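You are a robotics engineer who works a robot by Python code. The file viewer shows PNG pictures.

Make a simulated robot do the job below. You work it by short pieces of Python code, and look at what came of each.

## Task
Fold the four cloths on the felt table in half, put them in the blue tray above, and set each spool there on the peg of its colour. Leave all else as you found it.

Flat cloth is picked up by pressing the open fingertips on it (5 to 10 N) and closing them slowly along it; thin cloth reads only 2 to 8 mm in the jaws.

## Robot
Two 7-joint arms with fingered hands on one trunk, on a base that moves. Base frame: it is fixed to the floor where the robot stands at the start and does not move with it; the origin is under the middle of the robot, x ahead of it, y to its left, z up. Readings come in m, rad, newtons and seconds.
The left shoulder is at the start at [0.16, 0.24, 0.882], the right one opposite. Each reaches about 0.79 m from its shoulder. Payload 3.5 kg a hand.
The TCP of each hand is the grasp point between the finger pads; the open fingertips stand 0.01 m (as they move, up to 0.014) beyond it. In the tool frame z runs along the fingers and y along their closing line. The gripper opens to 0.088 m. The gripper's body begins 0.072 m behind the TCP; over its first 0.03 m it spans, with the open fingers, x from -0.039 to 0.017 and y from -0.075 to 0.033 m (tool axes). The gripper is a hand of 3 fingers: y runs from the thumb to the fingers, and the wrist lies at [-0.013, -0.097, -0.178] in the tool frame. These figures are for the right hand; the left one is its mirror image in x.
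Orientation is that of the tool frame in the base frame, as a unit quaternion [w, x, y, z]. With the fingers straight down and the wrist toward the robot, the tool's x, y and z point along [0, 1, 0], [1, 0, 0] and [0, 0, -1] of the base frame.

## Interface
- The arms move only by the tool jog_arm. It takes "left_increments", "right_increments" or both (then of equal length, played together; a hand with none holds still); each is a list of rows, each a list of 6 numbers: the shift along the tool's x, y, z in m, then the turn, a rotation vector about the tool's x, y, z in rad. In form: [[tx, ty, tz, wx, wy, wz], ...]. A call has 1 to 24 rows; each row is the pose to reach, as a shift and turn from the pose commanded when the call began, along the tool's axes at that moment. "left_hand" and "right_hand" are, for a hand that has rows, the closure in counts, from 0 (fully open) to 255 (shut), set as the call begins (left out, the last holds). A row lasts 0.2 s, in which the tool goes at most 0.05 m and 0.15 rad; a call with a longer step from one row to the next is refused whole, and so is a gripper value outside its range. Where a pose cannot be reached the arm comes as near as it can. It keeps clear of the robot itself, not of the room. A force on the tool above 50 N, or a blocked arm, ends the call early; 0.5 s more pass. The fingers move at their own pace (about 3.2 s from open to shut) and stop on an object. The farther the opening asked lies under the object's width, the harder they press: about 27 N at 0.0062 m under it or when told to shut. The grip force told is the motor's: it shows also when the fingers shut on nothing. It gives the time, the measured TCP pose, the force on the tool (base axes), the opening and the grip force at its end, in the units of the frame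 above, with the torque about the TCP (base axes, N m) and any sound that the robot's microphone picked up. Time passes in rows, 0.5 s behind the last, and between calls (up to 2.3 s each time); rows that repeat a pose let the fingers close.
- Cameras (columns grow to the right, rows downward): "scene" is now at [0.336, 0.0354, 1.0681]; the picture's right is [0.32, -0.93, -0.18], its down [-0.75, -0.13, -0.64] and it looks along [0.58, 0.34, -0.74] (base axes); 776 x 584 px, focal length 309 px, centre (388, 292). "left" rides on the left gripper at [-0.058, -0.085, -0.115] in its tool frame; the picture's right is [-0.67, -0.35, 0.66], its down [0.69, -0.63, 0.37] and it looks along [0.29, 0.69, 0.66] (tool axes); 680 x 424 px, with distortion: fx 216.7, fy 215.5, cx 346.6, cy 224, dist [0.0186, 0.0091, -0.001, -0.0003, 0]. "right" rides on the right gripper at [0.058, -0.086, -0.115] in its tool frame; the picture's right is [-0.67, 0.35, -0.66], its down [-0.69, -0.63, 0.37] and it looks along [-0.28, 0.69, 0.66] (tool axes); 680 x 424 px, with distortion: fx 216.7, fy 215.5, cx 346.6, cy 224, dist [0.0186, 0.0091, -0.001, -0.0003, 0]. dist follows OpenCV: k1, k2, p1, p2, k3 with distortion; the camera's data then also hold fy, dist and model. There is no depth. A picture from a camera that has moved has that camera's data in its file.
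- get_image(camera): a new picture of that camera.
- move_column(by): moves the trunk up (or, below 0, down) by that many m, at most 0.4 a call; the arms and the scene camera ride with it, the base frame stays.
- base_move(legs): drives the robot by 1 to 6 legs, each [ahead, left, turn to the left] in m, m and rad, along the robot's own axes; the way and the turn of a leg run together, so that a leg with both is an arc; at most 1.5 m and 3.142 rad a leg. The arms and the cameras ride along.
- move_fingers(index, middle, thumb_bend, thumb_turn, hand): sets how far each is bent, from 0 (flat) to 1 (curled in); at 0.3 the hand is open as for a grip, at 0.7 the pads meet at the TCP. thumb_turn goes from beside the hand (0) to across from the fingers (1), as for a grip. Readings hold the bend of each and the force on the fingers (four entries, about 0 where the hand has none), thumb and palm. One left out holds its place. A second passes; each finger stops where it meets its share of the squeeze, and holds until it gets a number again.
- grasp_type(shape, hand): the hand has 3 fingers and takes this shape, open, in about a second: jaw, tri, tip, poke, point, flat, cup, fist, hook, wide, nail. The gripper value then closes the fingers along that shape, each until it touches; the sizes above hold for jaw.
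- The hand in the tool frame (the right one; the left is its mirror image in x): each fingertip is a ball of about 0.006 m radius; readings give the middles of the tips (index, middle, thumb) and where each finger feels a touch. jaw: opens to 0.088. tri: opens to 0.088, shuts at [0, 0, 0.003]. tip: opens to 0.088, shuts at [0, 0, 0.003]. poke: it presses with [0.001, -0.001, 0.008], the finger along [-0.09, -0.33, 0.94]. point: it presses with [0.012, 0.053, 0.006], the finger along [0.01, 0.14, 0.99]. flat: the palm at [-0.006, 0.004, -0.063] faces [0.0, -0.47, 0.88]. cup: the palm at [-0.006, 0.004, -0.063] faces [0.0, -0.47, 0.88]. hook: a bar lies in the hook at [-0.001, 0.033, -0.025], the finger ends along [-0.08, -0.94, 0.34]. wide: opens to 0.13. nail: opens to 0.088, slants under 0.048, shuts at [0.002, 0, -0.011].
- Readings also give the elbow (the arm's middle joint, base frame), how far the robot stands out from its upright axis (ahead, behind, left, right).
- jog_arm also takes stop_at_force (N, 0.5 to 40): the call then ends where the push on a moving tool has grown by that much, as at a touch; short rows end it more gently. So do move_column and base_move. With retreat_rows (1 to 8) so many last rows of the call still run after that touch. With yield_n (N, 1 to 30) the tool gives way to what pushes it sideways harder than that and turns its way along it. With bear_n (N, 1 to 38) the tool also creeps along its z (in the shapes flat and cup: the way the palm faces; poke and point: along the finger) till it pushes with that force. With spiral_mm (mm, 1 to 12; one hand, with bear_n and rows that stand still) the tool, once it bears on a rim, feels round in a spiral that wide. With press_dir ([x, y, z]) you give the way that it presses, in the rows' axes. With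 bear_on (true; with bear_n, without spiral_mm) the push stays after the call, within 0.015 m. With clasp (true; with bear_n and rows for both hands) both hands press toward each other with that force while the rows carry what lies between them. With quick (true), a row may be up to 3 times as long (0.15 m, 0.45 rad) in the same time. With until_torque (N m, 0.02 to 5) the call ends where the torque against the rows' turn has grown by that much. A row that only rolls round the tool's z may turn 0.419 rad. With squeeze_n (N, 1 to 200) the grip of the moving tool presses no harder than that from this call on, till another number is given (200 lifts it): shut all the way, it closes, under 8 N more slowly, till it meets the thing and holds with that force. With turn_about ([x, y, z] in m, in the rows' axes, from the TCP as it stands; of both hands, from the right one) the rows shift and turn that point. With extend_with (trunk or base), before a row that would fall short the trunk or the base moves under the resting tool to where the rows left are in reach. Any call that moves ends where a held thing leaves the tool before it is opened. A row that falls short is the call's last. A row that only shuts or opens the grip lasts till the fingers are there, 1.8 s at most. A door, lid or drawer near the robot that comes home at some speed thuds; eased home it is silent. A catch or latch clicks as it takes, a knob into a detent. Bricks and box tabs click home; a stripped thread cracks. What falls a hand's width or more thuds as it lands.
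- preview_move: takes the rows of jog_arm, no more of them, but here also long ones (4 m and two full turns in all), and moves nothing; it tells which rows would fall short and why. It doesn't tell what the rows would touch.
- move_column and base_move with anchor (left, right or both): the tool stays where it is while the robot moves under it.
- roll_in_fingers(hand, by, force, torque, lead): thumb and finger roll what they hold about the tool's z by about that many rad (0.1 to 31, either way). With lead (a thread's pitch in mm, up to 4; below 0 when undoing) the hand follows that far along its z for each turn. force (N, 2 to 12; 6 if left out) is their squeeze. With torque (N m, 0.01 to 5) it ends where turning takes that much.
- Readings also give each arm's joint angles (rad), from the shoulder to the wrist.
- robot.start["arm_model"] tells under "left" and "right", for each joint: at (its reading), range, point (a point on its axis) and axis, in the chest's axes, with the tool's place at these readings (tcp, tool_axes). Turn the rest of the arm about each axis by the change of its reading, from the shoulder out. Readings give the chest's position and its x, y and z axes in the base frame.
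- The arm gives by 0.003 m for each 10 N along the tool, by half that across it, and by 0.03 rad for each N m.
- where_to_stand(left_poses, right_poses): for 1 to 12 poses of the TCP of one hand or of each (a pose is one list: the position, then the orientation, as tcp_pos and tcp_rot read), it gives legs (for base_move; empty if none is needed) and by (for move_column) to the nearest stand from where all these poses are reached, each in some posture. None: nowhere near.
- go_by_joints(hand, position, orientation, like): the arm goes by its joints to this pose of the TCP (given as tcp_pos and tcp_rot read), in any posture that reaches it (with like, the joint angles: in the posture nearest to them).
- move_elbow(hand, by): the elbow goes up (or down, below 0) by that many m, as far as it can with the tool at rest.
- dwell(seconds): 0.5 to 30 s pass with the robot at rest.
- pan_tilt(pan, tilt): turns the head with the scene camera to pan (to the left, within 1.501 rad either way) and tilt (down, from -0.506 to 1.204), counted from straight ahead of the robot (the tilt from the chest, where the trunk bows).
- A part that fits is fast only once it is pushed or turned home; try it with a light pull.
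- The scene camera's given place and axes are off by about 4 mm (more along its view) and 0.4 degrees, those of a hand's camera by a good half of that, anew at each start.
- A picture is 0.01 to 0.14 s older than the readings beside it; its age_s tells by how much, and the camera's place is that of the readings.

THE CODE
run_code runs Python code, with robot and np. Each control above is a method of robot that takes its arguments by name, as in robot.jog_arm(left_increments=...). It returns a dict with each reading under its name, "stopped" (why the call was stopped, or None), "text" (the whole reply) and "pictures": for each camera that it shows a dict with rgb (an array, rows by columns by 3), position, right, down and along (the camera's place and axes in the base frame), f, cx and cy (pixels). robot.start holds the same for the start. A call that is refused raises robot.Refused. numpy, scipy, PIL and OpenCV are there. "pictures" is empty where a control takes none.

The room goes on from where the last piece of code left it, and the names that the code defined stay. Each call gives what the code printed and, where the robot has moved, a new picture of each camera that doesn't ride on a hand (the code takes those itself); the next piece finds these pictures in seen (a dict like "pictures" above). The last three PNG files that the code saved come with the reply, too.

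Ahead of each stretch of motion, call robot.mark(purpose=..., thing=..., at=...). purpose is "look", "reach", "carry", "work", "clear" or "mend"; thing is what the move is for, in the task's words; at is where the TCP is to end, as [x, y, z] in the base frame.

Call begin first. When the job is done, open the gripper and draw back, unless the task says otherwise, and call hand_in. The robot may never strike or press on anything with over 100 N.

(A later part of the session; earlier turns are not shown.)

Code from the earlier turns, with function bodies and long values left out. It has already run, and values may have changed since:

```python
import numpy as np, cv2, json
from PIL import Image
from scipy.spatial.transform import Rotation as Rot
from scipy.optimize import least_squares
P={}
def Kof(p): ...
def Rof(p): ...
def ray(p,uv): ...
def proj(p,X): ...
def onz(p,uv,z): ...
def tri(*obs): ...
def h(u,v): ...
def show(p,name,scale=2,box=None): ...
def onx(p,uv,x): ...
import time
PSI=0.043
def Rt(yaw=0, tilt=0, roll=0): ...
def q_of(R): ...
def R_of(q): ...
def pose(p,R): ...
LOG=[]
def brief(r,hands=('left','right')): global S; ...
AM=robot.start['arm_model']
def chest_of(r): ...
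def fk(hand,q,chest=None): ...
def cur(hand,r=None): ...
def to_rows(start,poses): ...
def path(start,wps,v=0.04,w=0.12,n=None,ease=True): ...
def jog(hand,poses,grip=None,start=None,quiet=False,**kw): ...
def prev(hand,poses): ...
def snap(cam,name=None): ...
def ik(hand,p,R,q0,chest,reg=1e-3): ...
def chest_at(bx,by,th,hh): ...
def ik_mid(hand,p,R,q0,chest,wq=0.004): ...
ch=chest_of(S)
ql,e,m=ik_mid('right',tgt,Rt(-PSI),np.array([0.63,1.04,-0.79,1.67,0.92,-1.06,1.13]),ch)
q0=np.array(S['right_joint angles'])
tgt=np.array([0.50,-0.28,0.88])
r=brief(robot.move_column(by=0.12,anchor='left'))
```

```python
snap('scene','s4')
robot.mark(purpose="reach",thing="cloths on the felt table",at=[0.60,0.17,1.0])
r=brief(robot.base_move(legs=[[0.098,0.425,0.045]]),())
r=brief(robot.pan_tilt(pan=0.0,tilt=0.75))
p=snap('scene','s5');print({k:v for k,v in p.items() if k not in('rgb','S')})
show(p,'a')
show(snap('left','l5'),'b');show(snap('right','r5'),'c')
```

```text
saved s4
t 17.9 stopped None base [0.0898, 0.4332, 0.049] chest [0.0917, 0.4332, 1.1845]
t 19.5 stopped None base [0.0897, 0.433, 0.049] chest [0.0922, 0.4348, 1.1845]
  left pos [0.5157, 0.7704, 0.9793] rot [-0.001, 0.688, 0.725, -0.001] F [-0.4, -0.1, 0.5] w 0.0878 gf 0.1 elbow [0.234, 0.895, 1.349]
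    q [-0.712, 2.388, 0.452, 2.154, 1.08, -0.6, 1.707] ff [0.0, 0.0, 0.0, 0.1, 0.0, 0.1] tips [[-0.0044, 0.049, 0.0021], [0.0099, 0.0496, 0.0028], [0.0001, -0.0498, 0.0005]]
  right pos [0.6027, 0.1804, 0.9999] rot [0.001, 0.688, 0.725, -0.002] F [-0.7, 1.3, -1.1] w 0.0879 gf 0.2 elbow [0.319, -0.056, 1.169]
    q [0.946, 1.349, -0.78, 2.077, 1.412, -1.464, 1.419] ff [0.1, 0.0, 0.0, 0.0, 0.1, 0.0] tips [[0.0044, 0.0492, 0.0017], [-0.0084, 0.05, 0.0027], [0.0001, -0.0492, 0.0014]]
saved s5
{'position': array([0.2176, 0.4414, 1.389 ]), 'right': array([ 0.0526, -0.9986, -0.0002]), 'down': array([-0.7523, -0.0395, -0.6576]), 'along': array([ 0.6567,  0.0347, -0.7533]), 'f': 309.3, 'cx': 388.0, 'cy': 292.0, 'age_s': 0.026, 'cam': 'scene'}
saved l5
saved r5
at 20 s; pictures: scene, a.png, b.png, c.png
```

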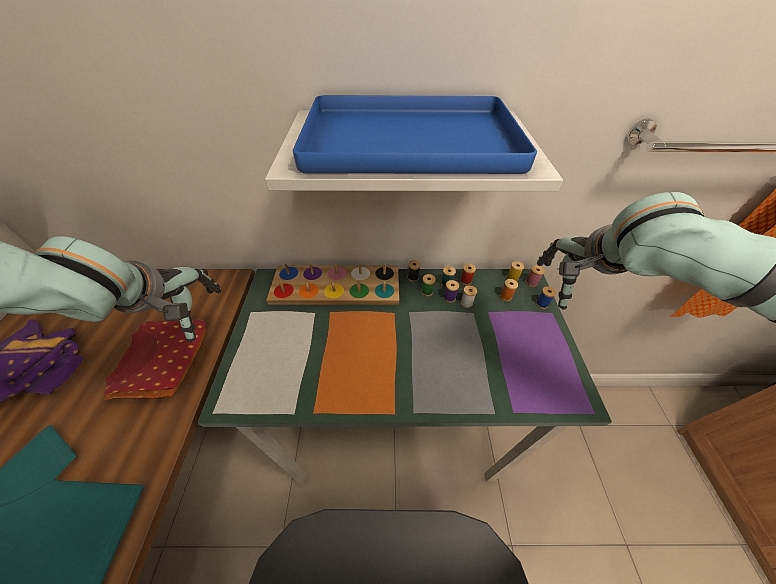

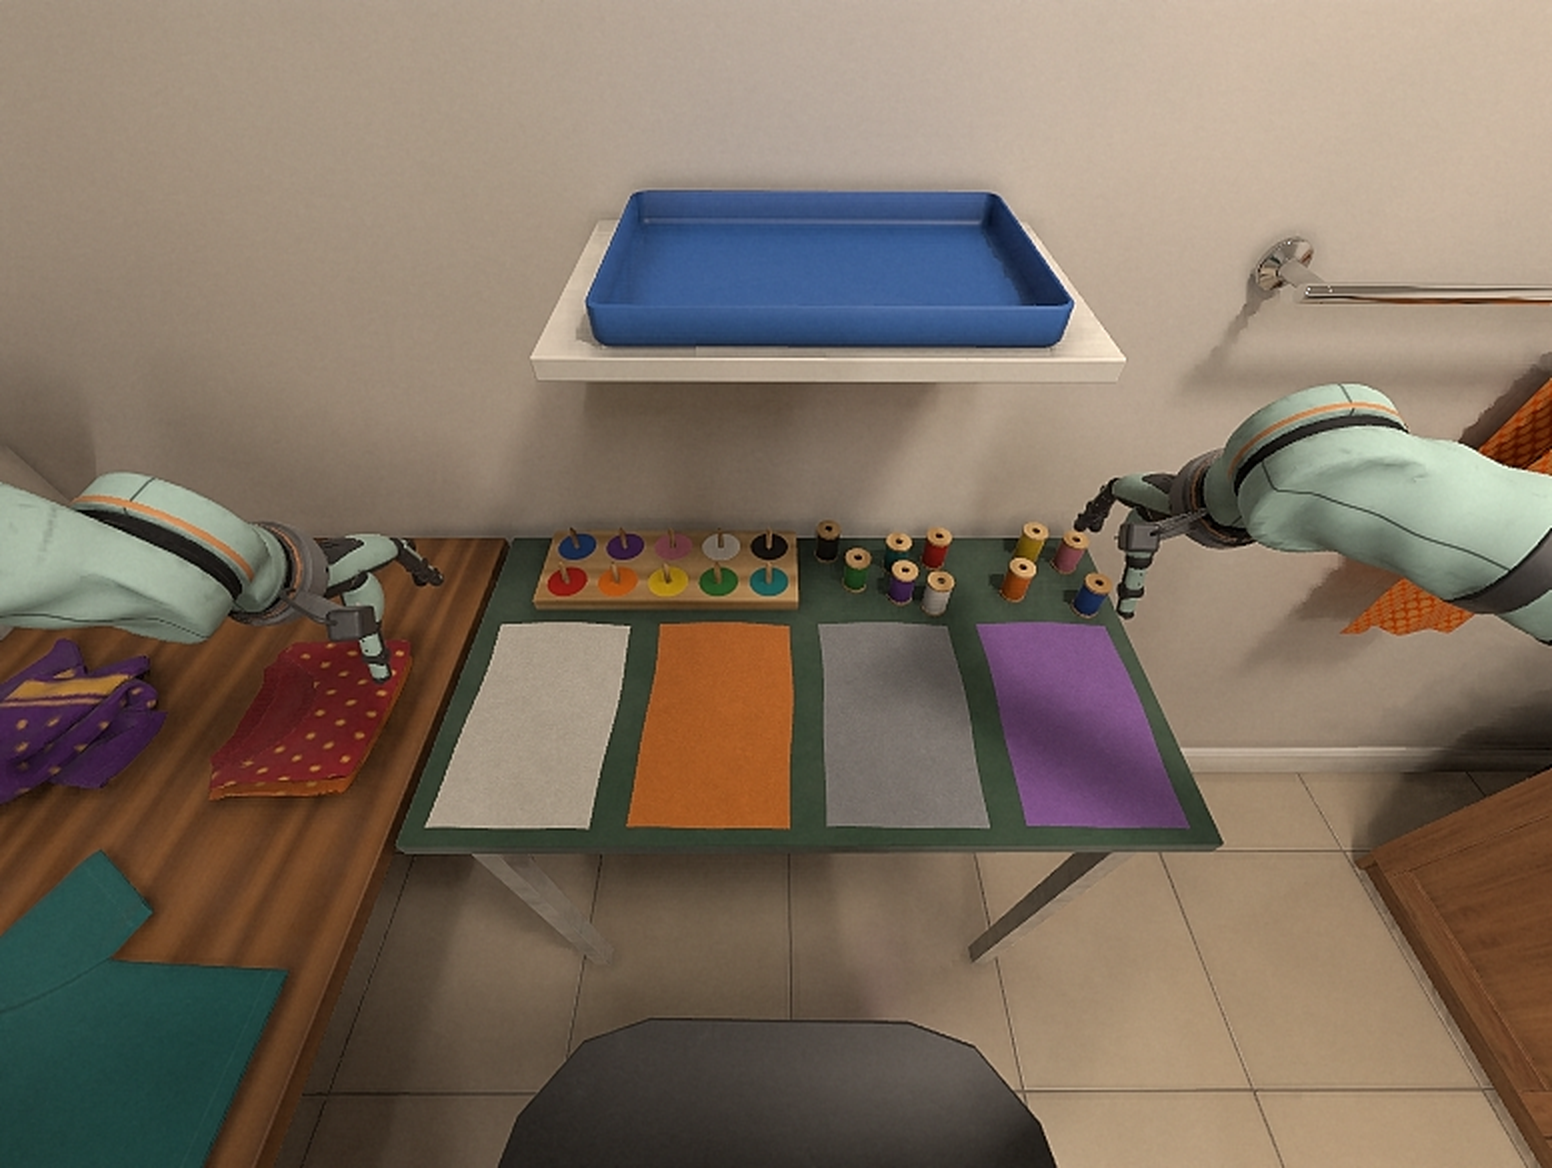

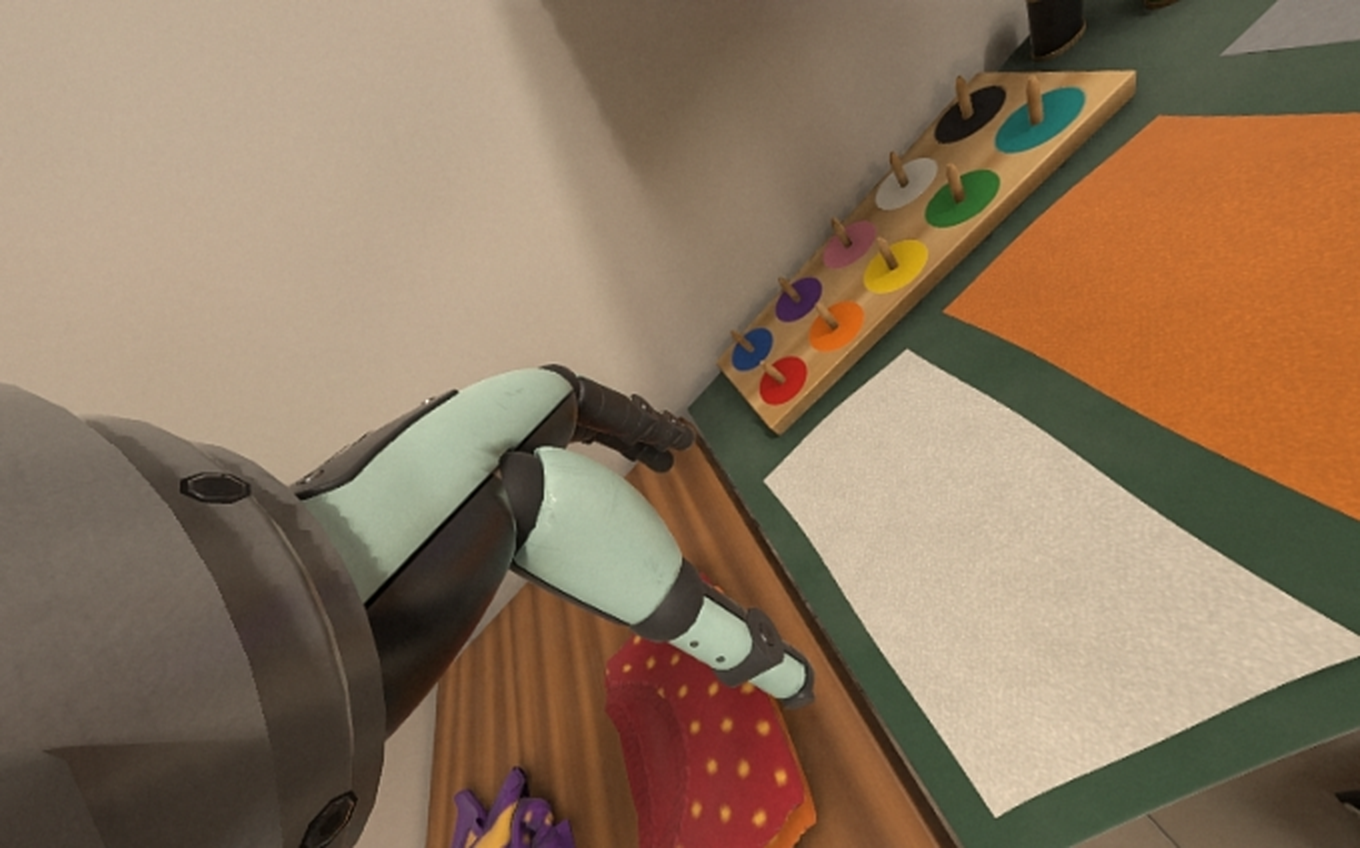

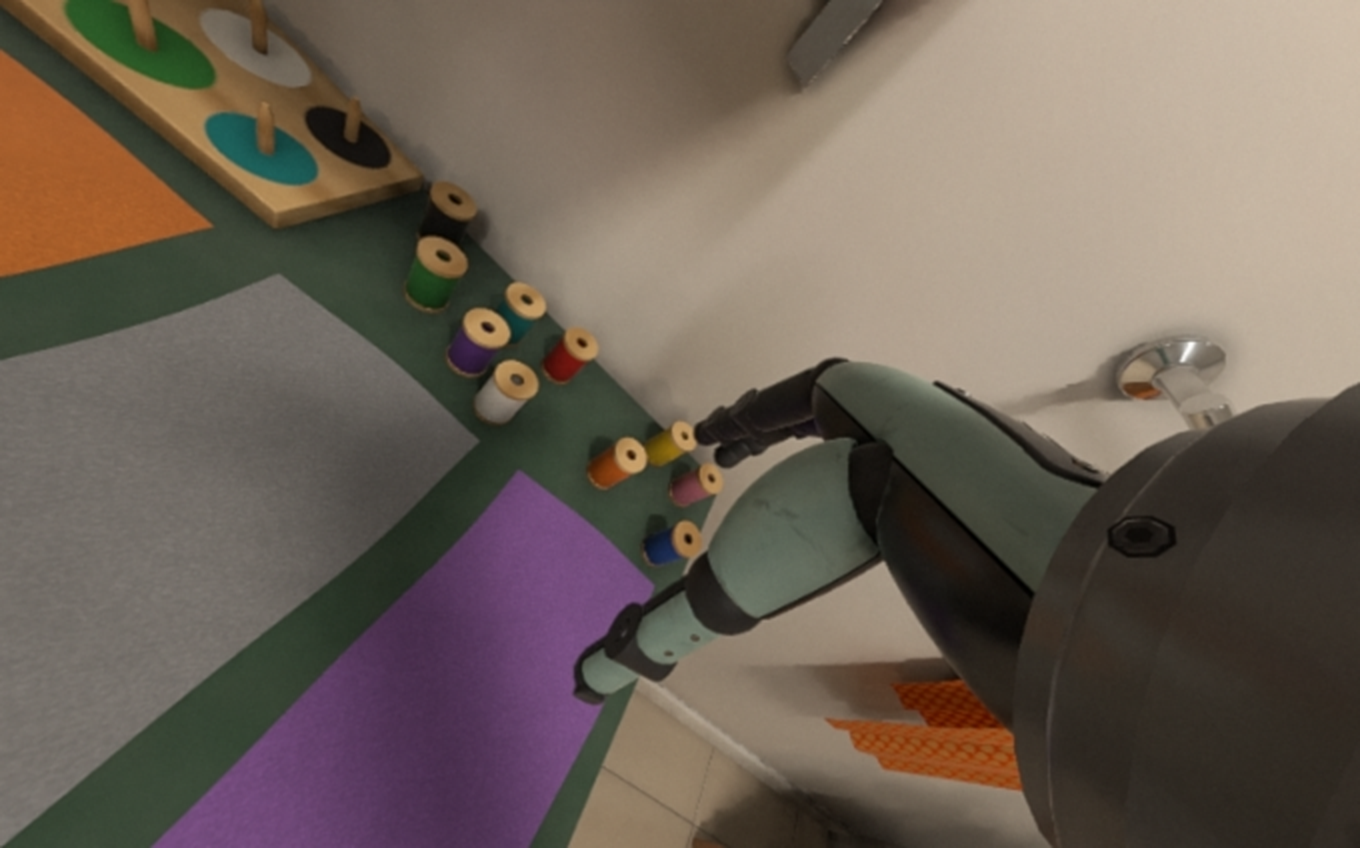

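```python
for k in P:
    P[k].setdefault('cam',{'s':'scene','l':'left','r':'right'}[k[0]])
OBS=[]  # (picture, point, (u,v))
def add(pic,d,sc=2):
    for n,q in d.items(): OBS.append((pic,n,h(*q) if sc==2 else q))
add('s0',dict(W_nl=(24,607),W_nr=(143,631),W_fr=(362,433),W_fl=(251,428),O_nl=(180,635),O_nr=(334,667),O_fr=(526,438),O_fl=(391,433),G_nl=(378,672),G_nr=(589,715),G_fr=(728,445),G_fl=(561,437),P_nl=(647,721),P_nr=(943,780),P_fr=(984,452),P_fl=(771,444),
   s_blue=(966,366),s_orange=(851,349),s_white=(713,365),s_purple=(674,355),s_green=(624,342),s_black=(616,314),s_teal=(693,324),s_red=(755,315),s_yellow=(909,304),s_pink=(969,313)))
add('s1',dict(P_fr=(1415,1017),P_fl=(1085,958),G_fr=(1030,951),G_fl=(845,917),O_fr=(809,912),O_nl=(472,1112),W_nr=(445,1098),W_nl=(373,1045),s_blue=(1343,892),s_orange=(1169,853),s_yellow=(1227,800),s_pink=(1318,817),s_red=(1044,802),s_white=(1005,859),s_purple=(961,841),s_teal=(978,808),s_green=(909,824),s_black=(898,791),SH_fr=(828,401),SH_fl=(465,561)))
add('s2',dict(W_nl=(617,235),W_nr=(686,268),W_fr=(878,91),O_nl=(713,276),O_nr=(821,329),O_fr=(1056,103),O_fl=(908,91),G_nl=(857,342),G_nr=(1051,434),G_fr=(1361,125),G_fl=(1103,104),P_nl=(1116,459),P_fl=(1448,128)))
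add('s3',dict(W_nl=(718,393),W_nr=(783,439),W_fr=(929,345),W_fl=(854,310),O_nl=(803,454),O_nr=(893,517),O_fr=(1058,399),G_nl=(922,535),G_nr=(1057,629),G_fr=(1238,477),G_fl=(1087,411),P_nl=(1099,655),P_nr=(1314,806),P_fr=(1508,592),P_fl=(1283,492),s_orange=(1419,445),s_yellow=(1513,421),s_white=(1262,411),s_purple=(1228,385),s_red=(1326,373),s_teal=(1258,358),s_green=(1185,354),s_black=(1183,321)))
add('s5',dict(W_nl=(425,827),W_nr=(589,829),W_fr=(630,626),W_fl=(501,624),O_nl=(627,826),O_nr=(790,828),O_fr=(790,626),O_fl=(660,625),G_nl=(827,825),G_nr=(990,828),G_fr=(947,626),G_fl=(819,625),P_nl=(1027,825),P_nr=(1190,828),P_fr=(1105,627),P_fl=(977,625),s_blue=(1096,582),s_orange=(1022,566),s_yellow=(1035,530),s_pink=(1075,538),s_red=(937,534),s_white=(939,580),s_purple=(904,569),s_teal=(899,540),s_green=(856,556),s_black=(828,527),SH_fr=(1126,359),SH_fl=(530,358)))
add('l0',dict(P_nr=(1350,256),P_nl=(1040,489),P_fl=(803,326),P_fr=(930,185),G_fr=(778,356),G_nr=(991,533),O_nr=(769,717),O_nl=(632,831),W_fr=(556,603),s_blue=(875,156),s_orange=(790,231),s_white=(728,326),s_pink=(821,151),s_yellow=(779,189),s_red=(704,293),s_purple=(693,352),s_teal=(677,333),s_green=(654,383)))
add('r0',dict(P_nr=(364,565),P_nl=(58,395),P_fl=(425,240),P_fr=(561,365),G_fr=(384,207),G_fl=(163,8),s_blue=(583,315),s_orange=(527,236),s_white=(408,141),s_purple=(377,91),s_teal=(419,85),s_red=(479,137),s_yellow=(586,241),s_pink=(613,281),s_green=(327,18)))
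add('l5',dict(W_fl=(764,481),W_fr=(907,349),W_nl=(998,817),O_fl=(944,313),O_fr=(1158,116),G_fl=(1222,54)))
add('r5',dict(O_fr=(213,227),G_fl=(279,274),G_fr=(480,440),P_fl=(519,471),s_black=(454,200),s_green=(443,256),s_purple=(487,327),s_teal=(527,300),s_white=(517,380),s_red=(582,343),s_orange=(631,455),s_yellow=(683,437),s_pink=(711,479),s_blue=(688,539)))
CAL={c:np.zeros(6) for c in('scene','left','right')}
def corr(p,x=None,extra=None):
    x=CAL[p['cam']] if x is None else x
    if extra is not None: x=x+extra
    R=Rof(p); R2=R@Rot.from_rotvec(x[3:]).as_matrix()
    q=dict(p); q['position']=np.array(p['position'])+R@x[:3]; q['right'],q['down'],q['along']=R2.T
    return q
def bundle(OBS,old=('s0','s1','s2','s3','s4','l0','r0'),verbose=True,sig=0.5):
    pics=sorted({o[0] for o in OBS}); names=sorted({o[1] for o in OBS})
    X0={}
    for n in names:
        ob=[(P[a],uv) for a,b,uv in OBS if b==n]
        X0[n]=tri(*ob)[0] if len(ob)>1 else None
    names=[n for n in names if X0[n] is not None]
    by={k:([names.index(b) for a,b,uv in OBS if a==k and b in names],np.array([uv for a,b,uv in OBS if a==k and b in names])) for k in pics}
    cams=['scene','left','right']
    cz=[i for i,n in enumerate(names) if n[:2] in('W_','O_','G_','P_')]; sz=[i for i,n in enumerate(names) if n[:2]=='s_']; dz=[i for i,n in enumerate(names) if n[:2]=='d_']
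    def unpack(x):
        return x[:18].reshape(3,6),x[18:21],x[21:21+6*len(pics)].reshape(-1,6),x[21+6*len(pics):].reshape(-1,3)
    def f(x,det=False):
        C,b,E,X=unpack(x); res=[];out={}
        for i,k in enumerate(pics):
            idx,uv=by[k]; Y=X[idx]
            if k in old: Y=Y@Rot.from_euler('z',b[2]).as_matrix().T+np.r_[b[:2],0]
            e=proj(corr(P[k],C[cams.index(P[k]['cam'])],E[i]),Y).reshape(-1,2)-uv; out[k]=e
            res.append(e.ravel()/sig)
        if det: return out
        res.append(C[0]/np.r_[.004,.004,.006,[.007]*3]);res.append((C[1:]/np.r_[[.0025]*3,[.0045]*3]).ravel())
        res.append(b/np.r_[.005,.005,.005]);res.append((E/np.r_[[.0007]*3,[.002]*3]).ravel())
        for g in(cz,sz,dz):
            if g: res.append((X[g,2]-X[g,2].mean())/0.0003)
        return np.concatenate(res)
    x0=np.r_[np.zeros(21+6*len(pics)),np.concatenate([X0[n] for n in names])]
    s=least_squares(f,x0,loss='soft_l1',f_scale=2,x_scale=0.003,max_nfev=25)
    C,b,E,X=unpack(s.x)
    if verbose:
        print('cal',C,'base',b,sep='\n')
        for i,(k,e) in enumerate(f(s.x,True).items()): print(k,'rms',np.sqrt((e**2).mean()).round(2),'max',np.abs(e).max().round(1),E[i])
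    return dict(zip(cams,C)),dict(zip(names,X)),dict(zip(pics,E))
t0=time.time();C_,PT,EE=bundle(OBS);print(time.time()-t0)
for n,x in PT.items(): print(n,x)
CAL.update(C_)
```

```text
cal
[[-0.0038 -0.0025 -0.0015 -0.0033 -0.0009 -0.01  ]
 [-0.0005  0.0006  0.0001 -0.0006  0.002   0.0009]
 [-0.0003  0.0014  0.0009 -0.0029  0.0024 -0.0008]]
base
[ 0.0004  0.0005 -0.0002]
l0 rms 0.34 max 0.8 [-0.0002 -0.0001 -0.0001  0.0004  0.0002 -0.0006]
l5 rms 0.16 max 0.3 [ 0.0002  0.0001  0.0001 -0.0005  0.0002  0.0008]
r0 rms 0.33 max 0.7 [ 0.0002  0.0001 -0.0001 -0.0008  0.0004  0.0004]
r5 rms 0.29 max 0.8 [-0.0002  0.      0.0002  0.0002  0.0001 -0.0005]
s0 rms 0.36 max 0.9 [-0.     -0.0002  0.0001 -0.0005 -0.0001 -0.0003]
s1 rms 0.3 max 0.7 [-0.0002  0.     -0.0001  0.0008 -0.0003 -0.0003]
s2 rms 0.32 max 1.0 [-0.      0.0001 -0.0001 -0.0002  0.0002 -0.0004]
s3 rms 0.45 max 1.0 [ 0.0001  0.      0.0001  0.0001 -0.0003 -0.0001]
s5 rms 0.35 max 1.0 [ 0.     -0.0001 -0.     -0.0004  0.0004  0.0005]
3.8044731616973877
G_fl [0.6864 0.4179 0.7796]
G_fr [0.6947 0.2587 0.7793]
G_nl [0.4394 0.4053 0.7794]
G_nr [0.4475 0.2457 0.7793]
O_fl [0.6729 0.6141 0.7794]
O_fr [0.6819 0.4549 0.7794]
O_nl [0.4271 0.6001 0.7793]
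O_nr [0.4348 0.4421 0.7795]
P_fl [0.6992 0.2218 0.7795]
P_fr [0.7071 0.0628 0.7794]
P_nl [0.452  0.2092 0.7794]
P_nr [0.46   0.0499 0.7794]
SH_fl [0.5912 0.6306 1.1787]
SH_fr [0.6187 0.2327 1.178 ]
W_fl [0.6608 0.8099 0.7795]
W_fr [0.6685 0.6507 0.7795]
W_nl [0.4137 0.7961 0.7794]
W_nr [0.4221 0.6387 0.7796]
s_black [0.8082 0.4102 0.828 ]
s_blue [0.7353 0.0818 0.828 ]
s_green [0.7589 0.3736 0.828 ]
s_orange [0.7553 0.1688 0.8281]
s_pink [0.809  0.0898 0.828 ]
s_purple [0.7414 0.3159 0.828 ]
s_red [0.8049 0.2668 0.8279]
s_teal [0.7904 0.3194 0.828 ]
s_white [0.7262 0.2734 0.8281]
s_yellow [0.8221 0.139  0.8282]
at 20 s; pictures: none, as the robot has not moved
```

```python
PSI=0.051
ZT=0.7794
TZ=Rot.from_euler('z',PSI).as_matrix()
def B(u,v,z): return TZ@np.array([u,v,z],float)     # table axes -> base
def T(p): return np.array(p,float)@TZ
def top(p,box,z=ZT,res=0.0005,grid=0.02,cal=True):
    u0,u1,v0,v1=box; pc=corr(p) if cal else p
    us=np.arange(u1,u0,-res);vs=np.arange(v1,v0,-res)
    V,U=np.meshgrid(vs,us);X=np.stack([U,V,np.full_like(U,z)],-1).reshape(-1,3)@TZ.T
    c=(X-pc['position'])@Rof(pc); ok=c[:,2]>0.01
    x=c[:,0]/np.maximum(c[:,2],.01);y=c[:,1]/np.maximum(c[:,2],.01)
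    if 'dist' in pc:
        k1,k2,p1,p2,k3=pc['dist'];r2=x*x+y*y;g=1+k1*r2+k2*r2**2
        x,y=x*g+2*p1*x*y+p2*(r2+2*x*x),y*g+p1*(r2+2*y*y)+2*p2*x*y
    mu=np.where(ok,x*pc['f']+pc['cx'],-9).reshape(U.shape).astype('f4');mv=np.where(ok,y*pc.get('fy',pc['f'])+pc['cy'],-9).reshape(U.shape).astype('f4')
    im=cv2.remap(p['rgb'],mu,mv,cv2.INTER_CUBIC)
    if grid:
        ov=im.copy()
        for u in np.arange(np.ceil(u0/grid),u1/grid)*grid:
            yy=int(round((u1-u)/res));cv2.line(ov,(0,yy),(im.shape[1],yy),(255,255,0),1);cv2.putText(im,'%.2f'%u,(2,yy-2),0,0.4,(255,255,255),1);cv2.putText(ov,'%.2f'%u,(2,yy-2),0,0.4,(255,255,255),1)
        for v in np.arange(np.ceil(v0/grid),v1/grid)*grid:
            xx=int(round((v1-v)/res));cv2.line(ov,(xx,0),(xx,im.shape[0]),(255,255,0),1);cv2.putText(im,'%.2f'%v,(xx+2,12),0,0.4,(255,255,255),1);cv2.putText(ov,'%.2f'%v,(xx+2,12),0,0.4,(255,255,255),1)
        im=cv2.addWeighted(im,0.75,ov,0.25,0)
    return im
def save(im,n): Image.fromarray(im).save(n+'.png')
for n,x in PT.items(): print(n,T(x))
save(top(P['s5'],(0.42,0.90,-0.03,0.83),res=0.0006,grid=0.05),'a')
save(top(P['l5'],(0.43,0.73,0.57,0.81),res=0.0003,grid=0),'b')
pc=corr(P['s5']);p4=corr(P['s4'])
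for n,a,b in(('tray fr top',(1074,303),(645,133)),('tray fl top',(587,304),(477,93)),('tray bl top',(634,191),(543,71)),('tray br top',(997,192),(712,95))):
    X,e=tri((pc,h(*a)),(p4,b));print(n,T(X),e)
print(T(onz(pc,[h(600,346),h(1060,346),h(645,221),h(985,223)],1.179)))
```

```text
G_fl [0.7068 0.3824 0.7796]
G_fr [0.707  0.223  0.7793]
G_nl [0.4595 0.3824 0.7794]
G_nr [0.4594 0.2226 0.7793]
O_fl [0.7033 0.579  0.7794]
O_fr [0.7042 0.4196 0.7794]
O_nl [0.4572 0.5775 0.7793]
O_nr [0.4568 0.4193 0.7795]
P_fl [0.7096 0.1859 0.7795]
P_fr [0.7093 0.0267 0.7794]
P_nl [0.4621 0.1859 0.7794]
P_nr [0.462  0.0264 0.7794]
SH_fl [0.6226 0.5997 1.1787]
SH_fr [0.6298 0.2008 1.178 ]
W_fl [0.7012 0.7752 0.7795]
W_fr [0.7008 0.6158 0.7795]
W_nl [0.4537 0.7739 0.7794]
W_nr [0.4542 0.6164 0.7796]
s_black [0.8281 0.3685 0.828 ]
s_blue [0.7385 0.0442 0.828 ]
s_green [0.7769 0.3344 0.828 ]
s_orange [0.7629 0.1301 0.8281]
s_pink [0.8125 0.0485 0.828 ]
s_purple [0.7565 0.2777 0.828 ]
s_red [0.8174 0.2254 0.8279]
s_teal [0.8057 0.2787 0.828 ]
s_white [0.7392 0.2361 0.8281]
s_yellow [0.8281 0.0969 0.8282]
tray fr top [0.641  0.2444 1.209 ] [array([-0.4,  1.1]), array([ 0.7, -1. ])]
tray fl top [0.6384 0.5585 1.2088] [array([ 0.1, -0.8]), array([-0.3,  0.5])]
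tray bl top [0.8531 0.5629 1.2079] [array([-0.,  0.]), array([ 0., -0.])]
tray br top [0.8537 0.2464 1.2096] [array([-0. ,  0.1]), array([ 0.1, -0.1])]
[[0.6386 0.5565 1.179 ]
 [0.645  0.2413 1.179 ]
 [0.8685 0.5601 1.179 ]
 [0.8719 0.245  1.179 ]]
at 20 s; pictures: a.png, b.png
```

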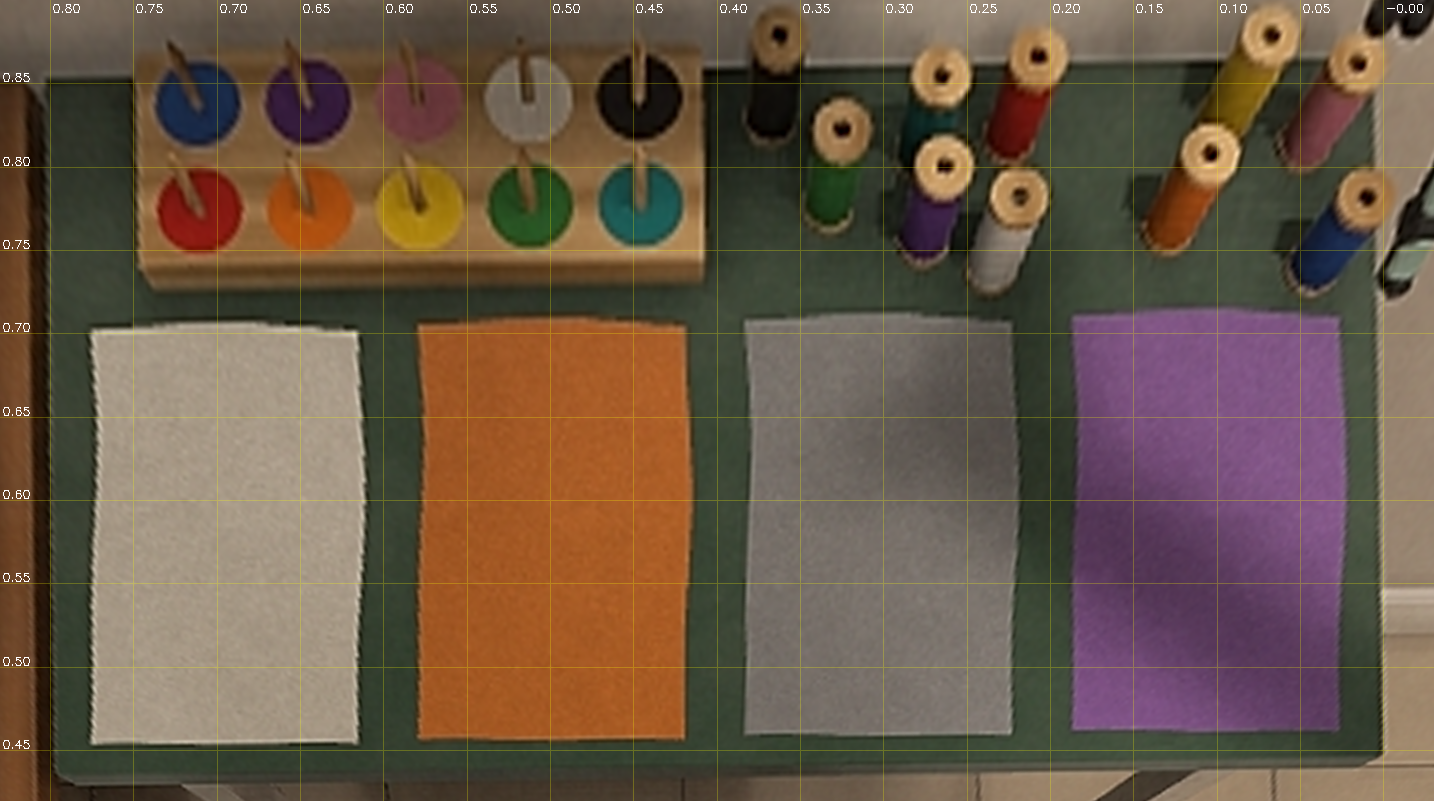

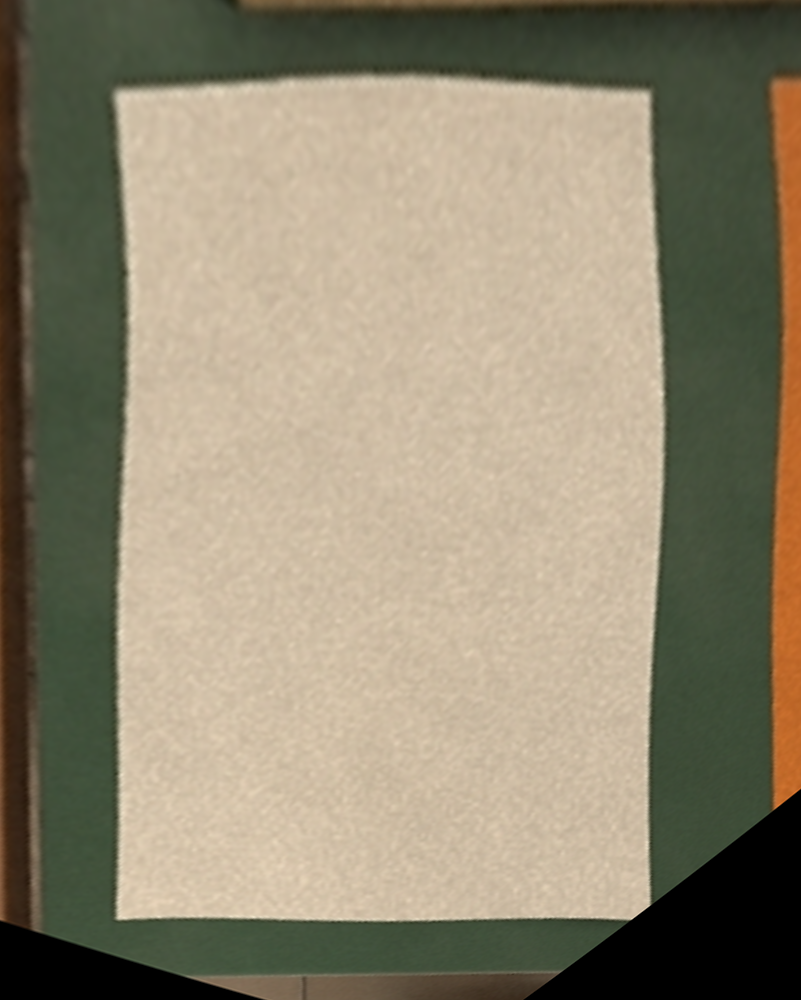

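```python
g=B(0.686,0.106,ZT+0.022)
ps=path(cur('right'),[(B(0.675,0.108,ZT+0.09),Rt()),(g,Rt())],v=0.03)
ps+= [ps[-1]]
print(len(ps))
if prev('right',ps):
    robot.mark(purpose="reach",thing="purple cloth",at=list(map(float,g)))
    r=jog('right',ps,grip=160)
    print(r['right_bend'],T(r['right_tcp_pos']))
    show(snap('right'),'a');show(snap('scene'),'b',4,(440,200,700,440))
```

```text
10
every row is in reach
t 21.8 stopped None base [0.0897, 0.433, 0.049] chest [0.0924, 0.4348, 1.1845]
  right pos [0.6792, 0.141, 0.8012] rot [0.001, 0.688, 0.725, -0.002] F [2.6, 1.8, -0.8] w 0.0329 gf 0.1 elbow [0.336, -0.007, 1.057]
    q [0.749, 0.981, -0.873, 1.45, 0.983, -0.956, 1.0] ff [0.1, 0.0, 0.0, 0.1, 0.0, 0.1] tips [[0.0053, 0.022, 0.0031], [-0.0094, 0.0216, 0.0031], [0.0002, -0.0229, 0.0018]]
  > right joints allow a turn about the tool's z of: [1.92, -1.396]
[0.55, 0.55, 0.55, 1.0] [0.6855 0.1062 0.8012]
saved r10
saved s11
at 22 s; pictures: scene, a.png, b.png
```

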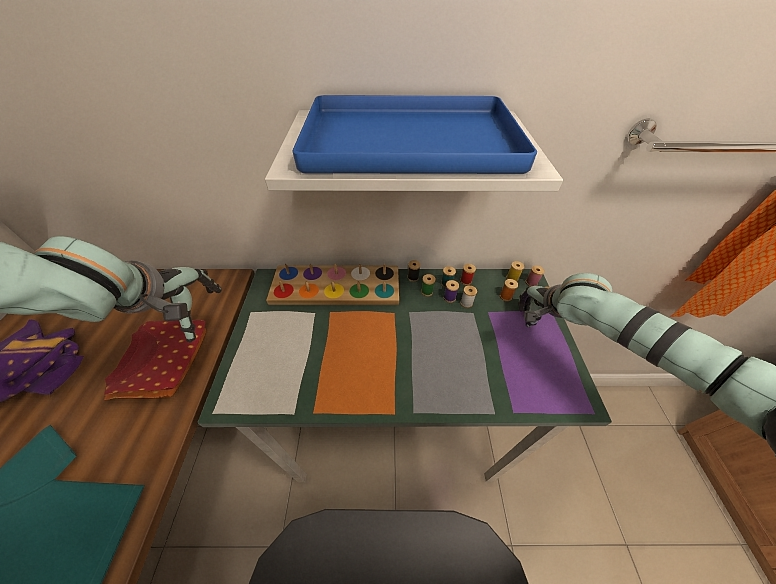

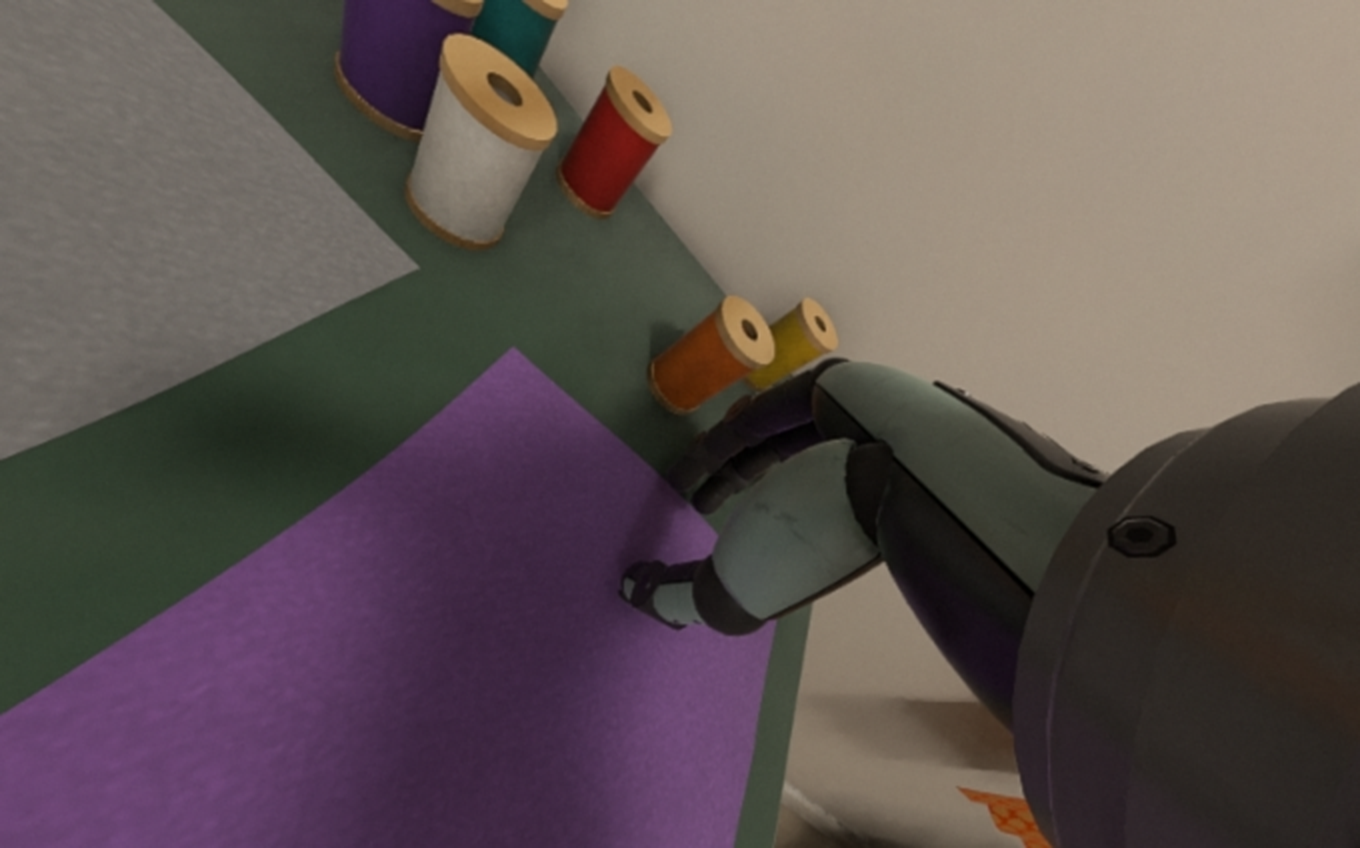

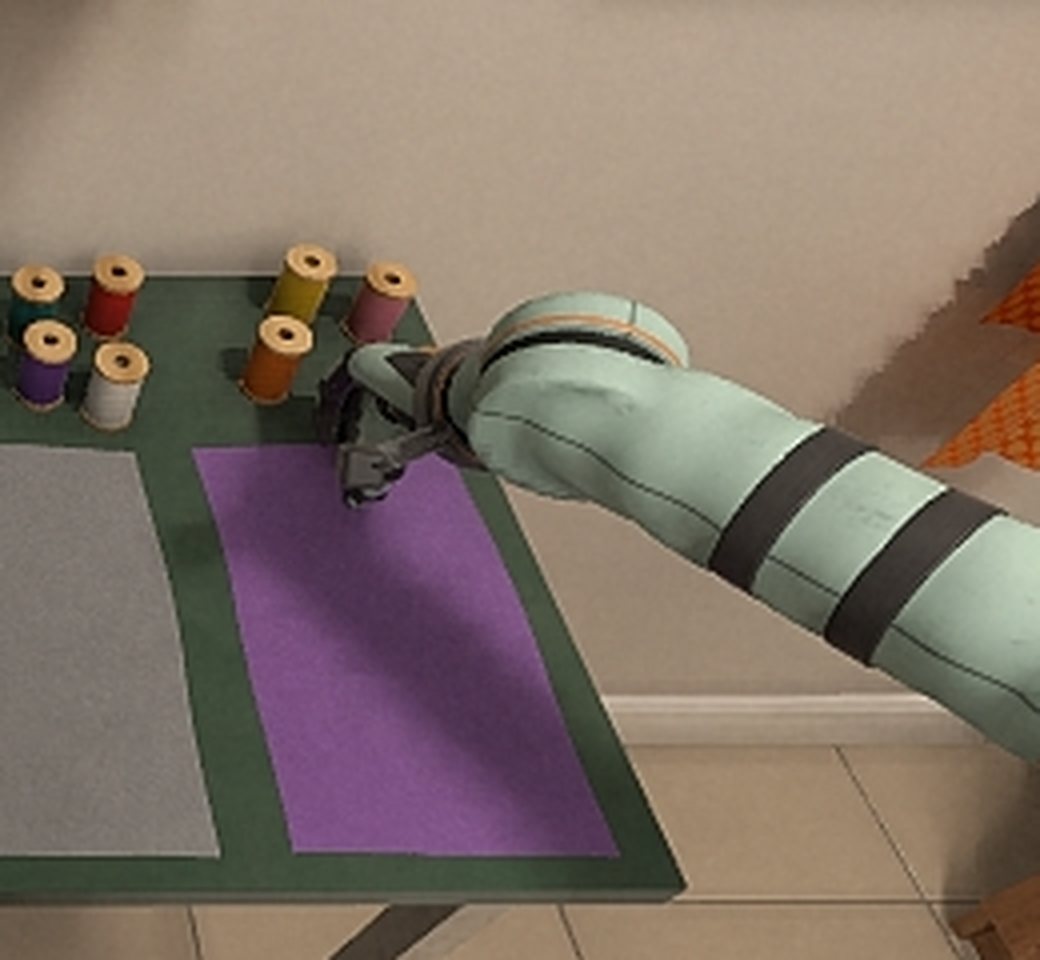

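```python
g=B(0.686,0.106,ZT+0.013)
ps=path(cur('right'),[(g,Rt(0,0.03))],n=2); ps+=[ps[-1]]*5
robot.mark(purpose="reach",thing="purple cloth",at=list(map(float,B(0.686,0.106,ZT+0.008))))
r=jog('right',ps,bear_n=7)
print(r['right_bend'],T(r['right_tcp_pos']))
show(snap('right'),'a',4,(220,140,440,360))
```

```text
t 23.5 stopped None base [0.0897, 0.433, 0.049] chest [0.0911, 0.4354, 1.1845]
  right pos [0.6799, 0.1419, 0.7912] rot [0.006, 0.688, 0.725, 0.012] F [1.6, 0.3, 5.6] w 0.0318 gf 0.1 elbow [0.333, -0.004, 1.049]
    q [0.723, 0.962, -0.866, 1.429, 0.923, -0.897, 0.997] ff [0.0, 0.0, 0.0, 0.0, 0.0, 0.0] tips [[0.0053, 0.022, 0.0031], [-0.0094, 0.0216, 0.0031], [0.0004, -0.0235, 0.0021]]
  > right joints allow a turn about the tool's z of: [2.094, -0.349]
[0.55, 0.55, 0.57, 1.0] [0.6862 0.1071 0.7912]
saved r12
at 24 s; pictures: scene, a.png
```

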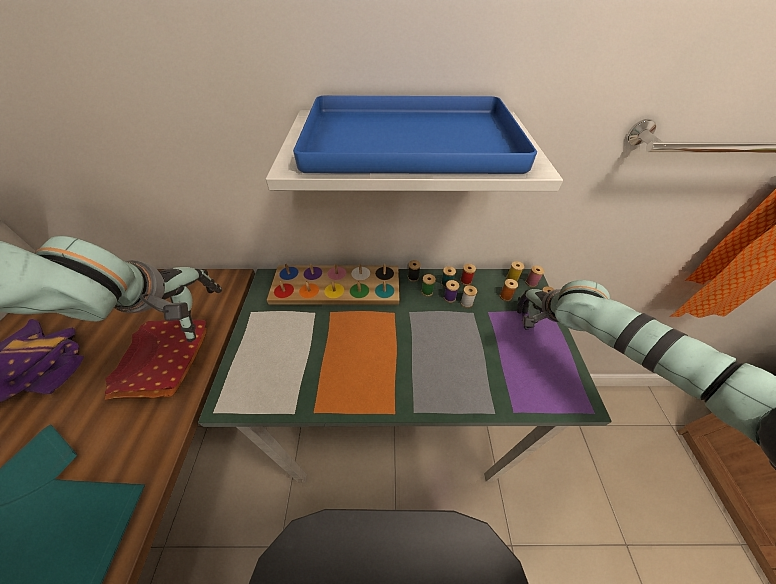

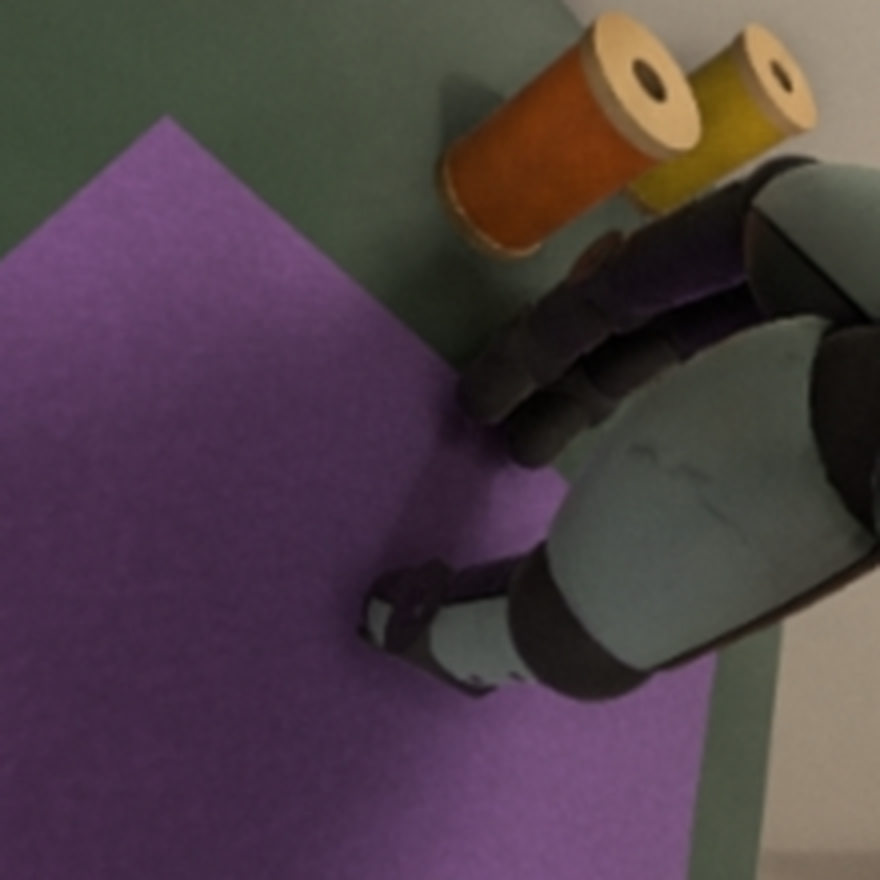

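```python
for l in LOG[-2:]: print(l['text'].split('right_tcp_pos')[1].split('trunk')[0])
p=P['r12'];im=np.clip(255*(p['rgb']/255.)**0.5,0,255).astype('u1')
pc=corr(p);tp,Rr=cur('right')
crop=cv2.resize(im[200:330,290:400],None,fx=8,fy=8,interpolation=cv2.INTER_CUBIC)
for t in S['right_fingertips']:
    X=tp+Rr@np.array(t);uv=proj(pc,X);d=np.linalg.norm(X-pc['position'])
    cv2.circle(crop,(int((uv[0]-290+.5)*8),int((uv[1]-200+.5)*8)),int(0.006/d*217*8),(0,255,0),1)
save(crop,'a')
```

```text
: [0.6792, 0.141, 0.8012]
right_tcp_rot: [0.001, 0.688, 0.725, -0.002]
right_force: [2.6, 1.8, -0.8]
right_wrist_torque: [-0.11, 0.13, -0.06]
right_gripper_width: 0.0329
right_grip_force: 0.1
right_shape: jaw
right_bend: [0.55, 0.55, 0.55, 1.0]
right_finger forces: [0.1, 0.0, 0.0, 0.1, 0.0, 0.1]
right_fingertips: [[0.0053, 0.022, 0.0031], [-0.0094, 0.0216, 0.0031], [0.0002, -0.0229, 0.0018]]
right_joint angles: [0.749, 0.981, -0.873, 1.45, 0.983, -0.956, 1.0]
right_elbow: [0.336, -0.007, 1.057]
right joints allow a turn about the tool's z of: [1.92, -1.396]

: [0.6799, 0.1419, 0.7912]
right_tcp_rot: [0.006, 0.688, 0.725, 0.012]
right_force: [1.6, 0.3, 5.6]
right_mean force: [0.93, 0.89, 9.51]
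right_wrist_torque: [0.03, 0.12, 0.04]
right_gripper_width: 0.0318
right_grip_force: 0.1
right_shape: jaw
right_bend: [0.55, 0.55, 0.57, 1.0]
right_finger forces: [0.0, 0.0, 0.0, 0.0, 0.0, 0.0]
right_fingertips: [[0.0053, 0.022, 0.0031], [-0.0094, 0.0216, 0.0031], [0.0004, -0.0235, 0.0021]]
right_joint angles: [0.723, 0.962, -0.866, 1.429, 0.923, -0.897, 0.997]
right_elbow: [0.333, -0.004, 1.049]
right joints allow a turn about the tool's z of: [2.094, -0.349]
at 24 s; pictures: a.png
```

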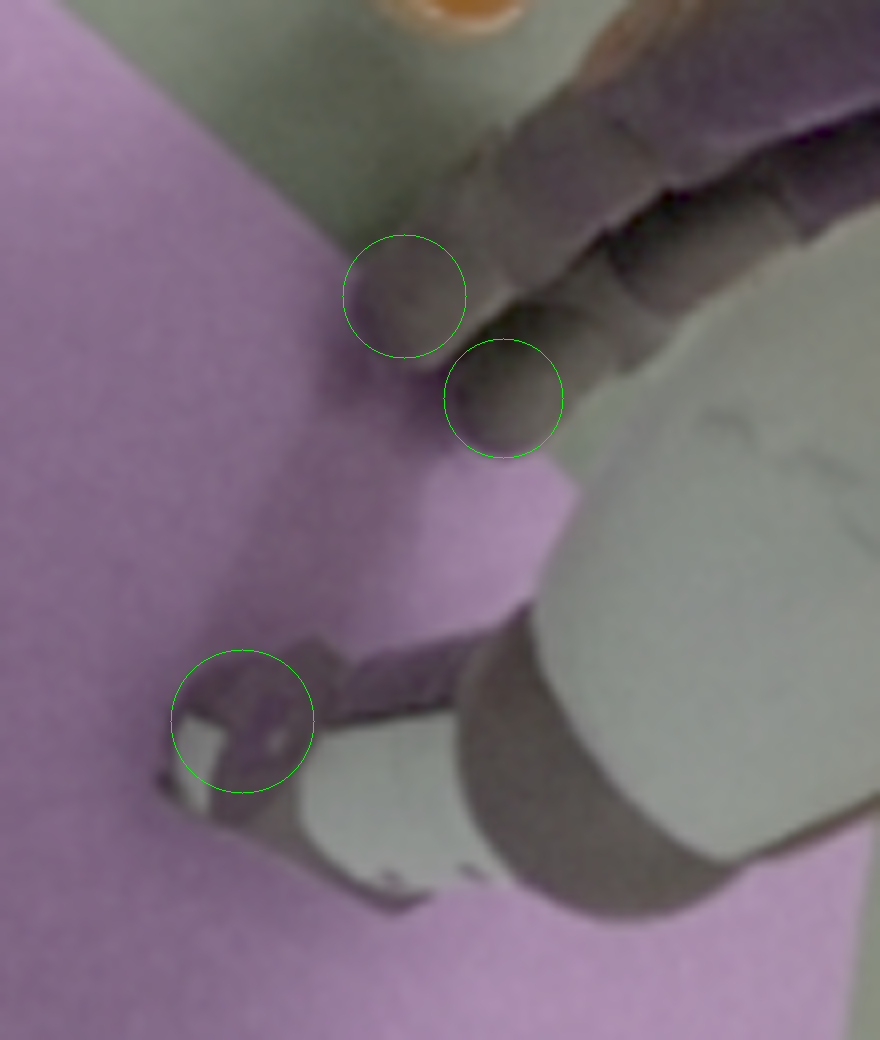

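```python
robot.mark(purpose="work",thing="purple cloth",at=S['right_tcp_pos'])
r=jog('right',[cur('right')]*6,grip=255,bear_n=8)
print(r['right_bend'],T(r['right_tcp_pos']),r.get('right_mean force'))
def bright(p,g=0.6): return np.clip(255*(p['rgb']/255.)**g,0,255).astype('u1')
show(bright(snap('right')),'a',4,(200,130,440,370));show(snap('scene'),'b',4,(440,200,700,440))
```

```text
t 26.7 stopped None base [0.0897, 0.433, 0.049] chest [0.0903, 0.4358, 1.1846]
  right pos [0.6793, 0.1419, 0.7884] rot [0.009, 0.688, 0.725, 0.013] F [-2.1, 2.6, 8.6] w 0.0 gf 27.0 elbow [0.332, -0.004, 1.047]
    q [0.717, 0.955, -0.866, 1.422, 0.909, -0.888, 0.997] ff [0.0, 0.0, 0.1, 0.1, 0.1, 0.1] tips [[0.0042, -0.0065, 0.0], [-0.0091, -0.0062, 0.0007], [-0.0026, -0.0071, -0.0002]]
  > right joints allow a turn about the tool's z of: [1.92, -0.349]
[0.74, 0.74, 0.65, 1.0] [0.6857 0.1071 0.7884] [-2.44, 2.6, 4.97]
saved r13
saved s14
at 27 s; pictures: scene, a.png, b.png
```

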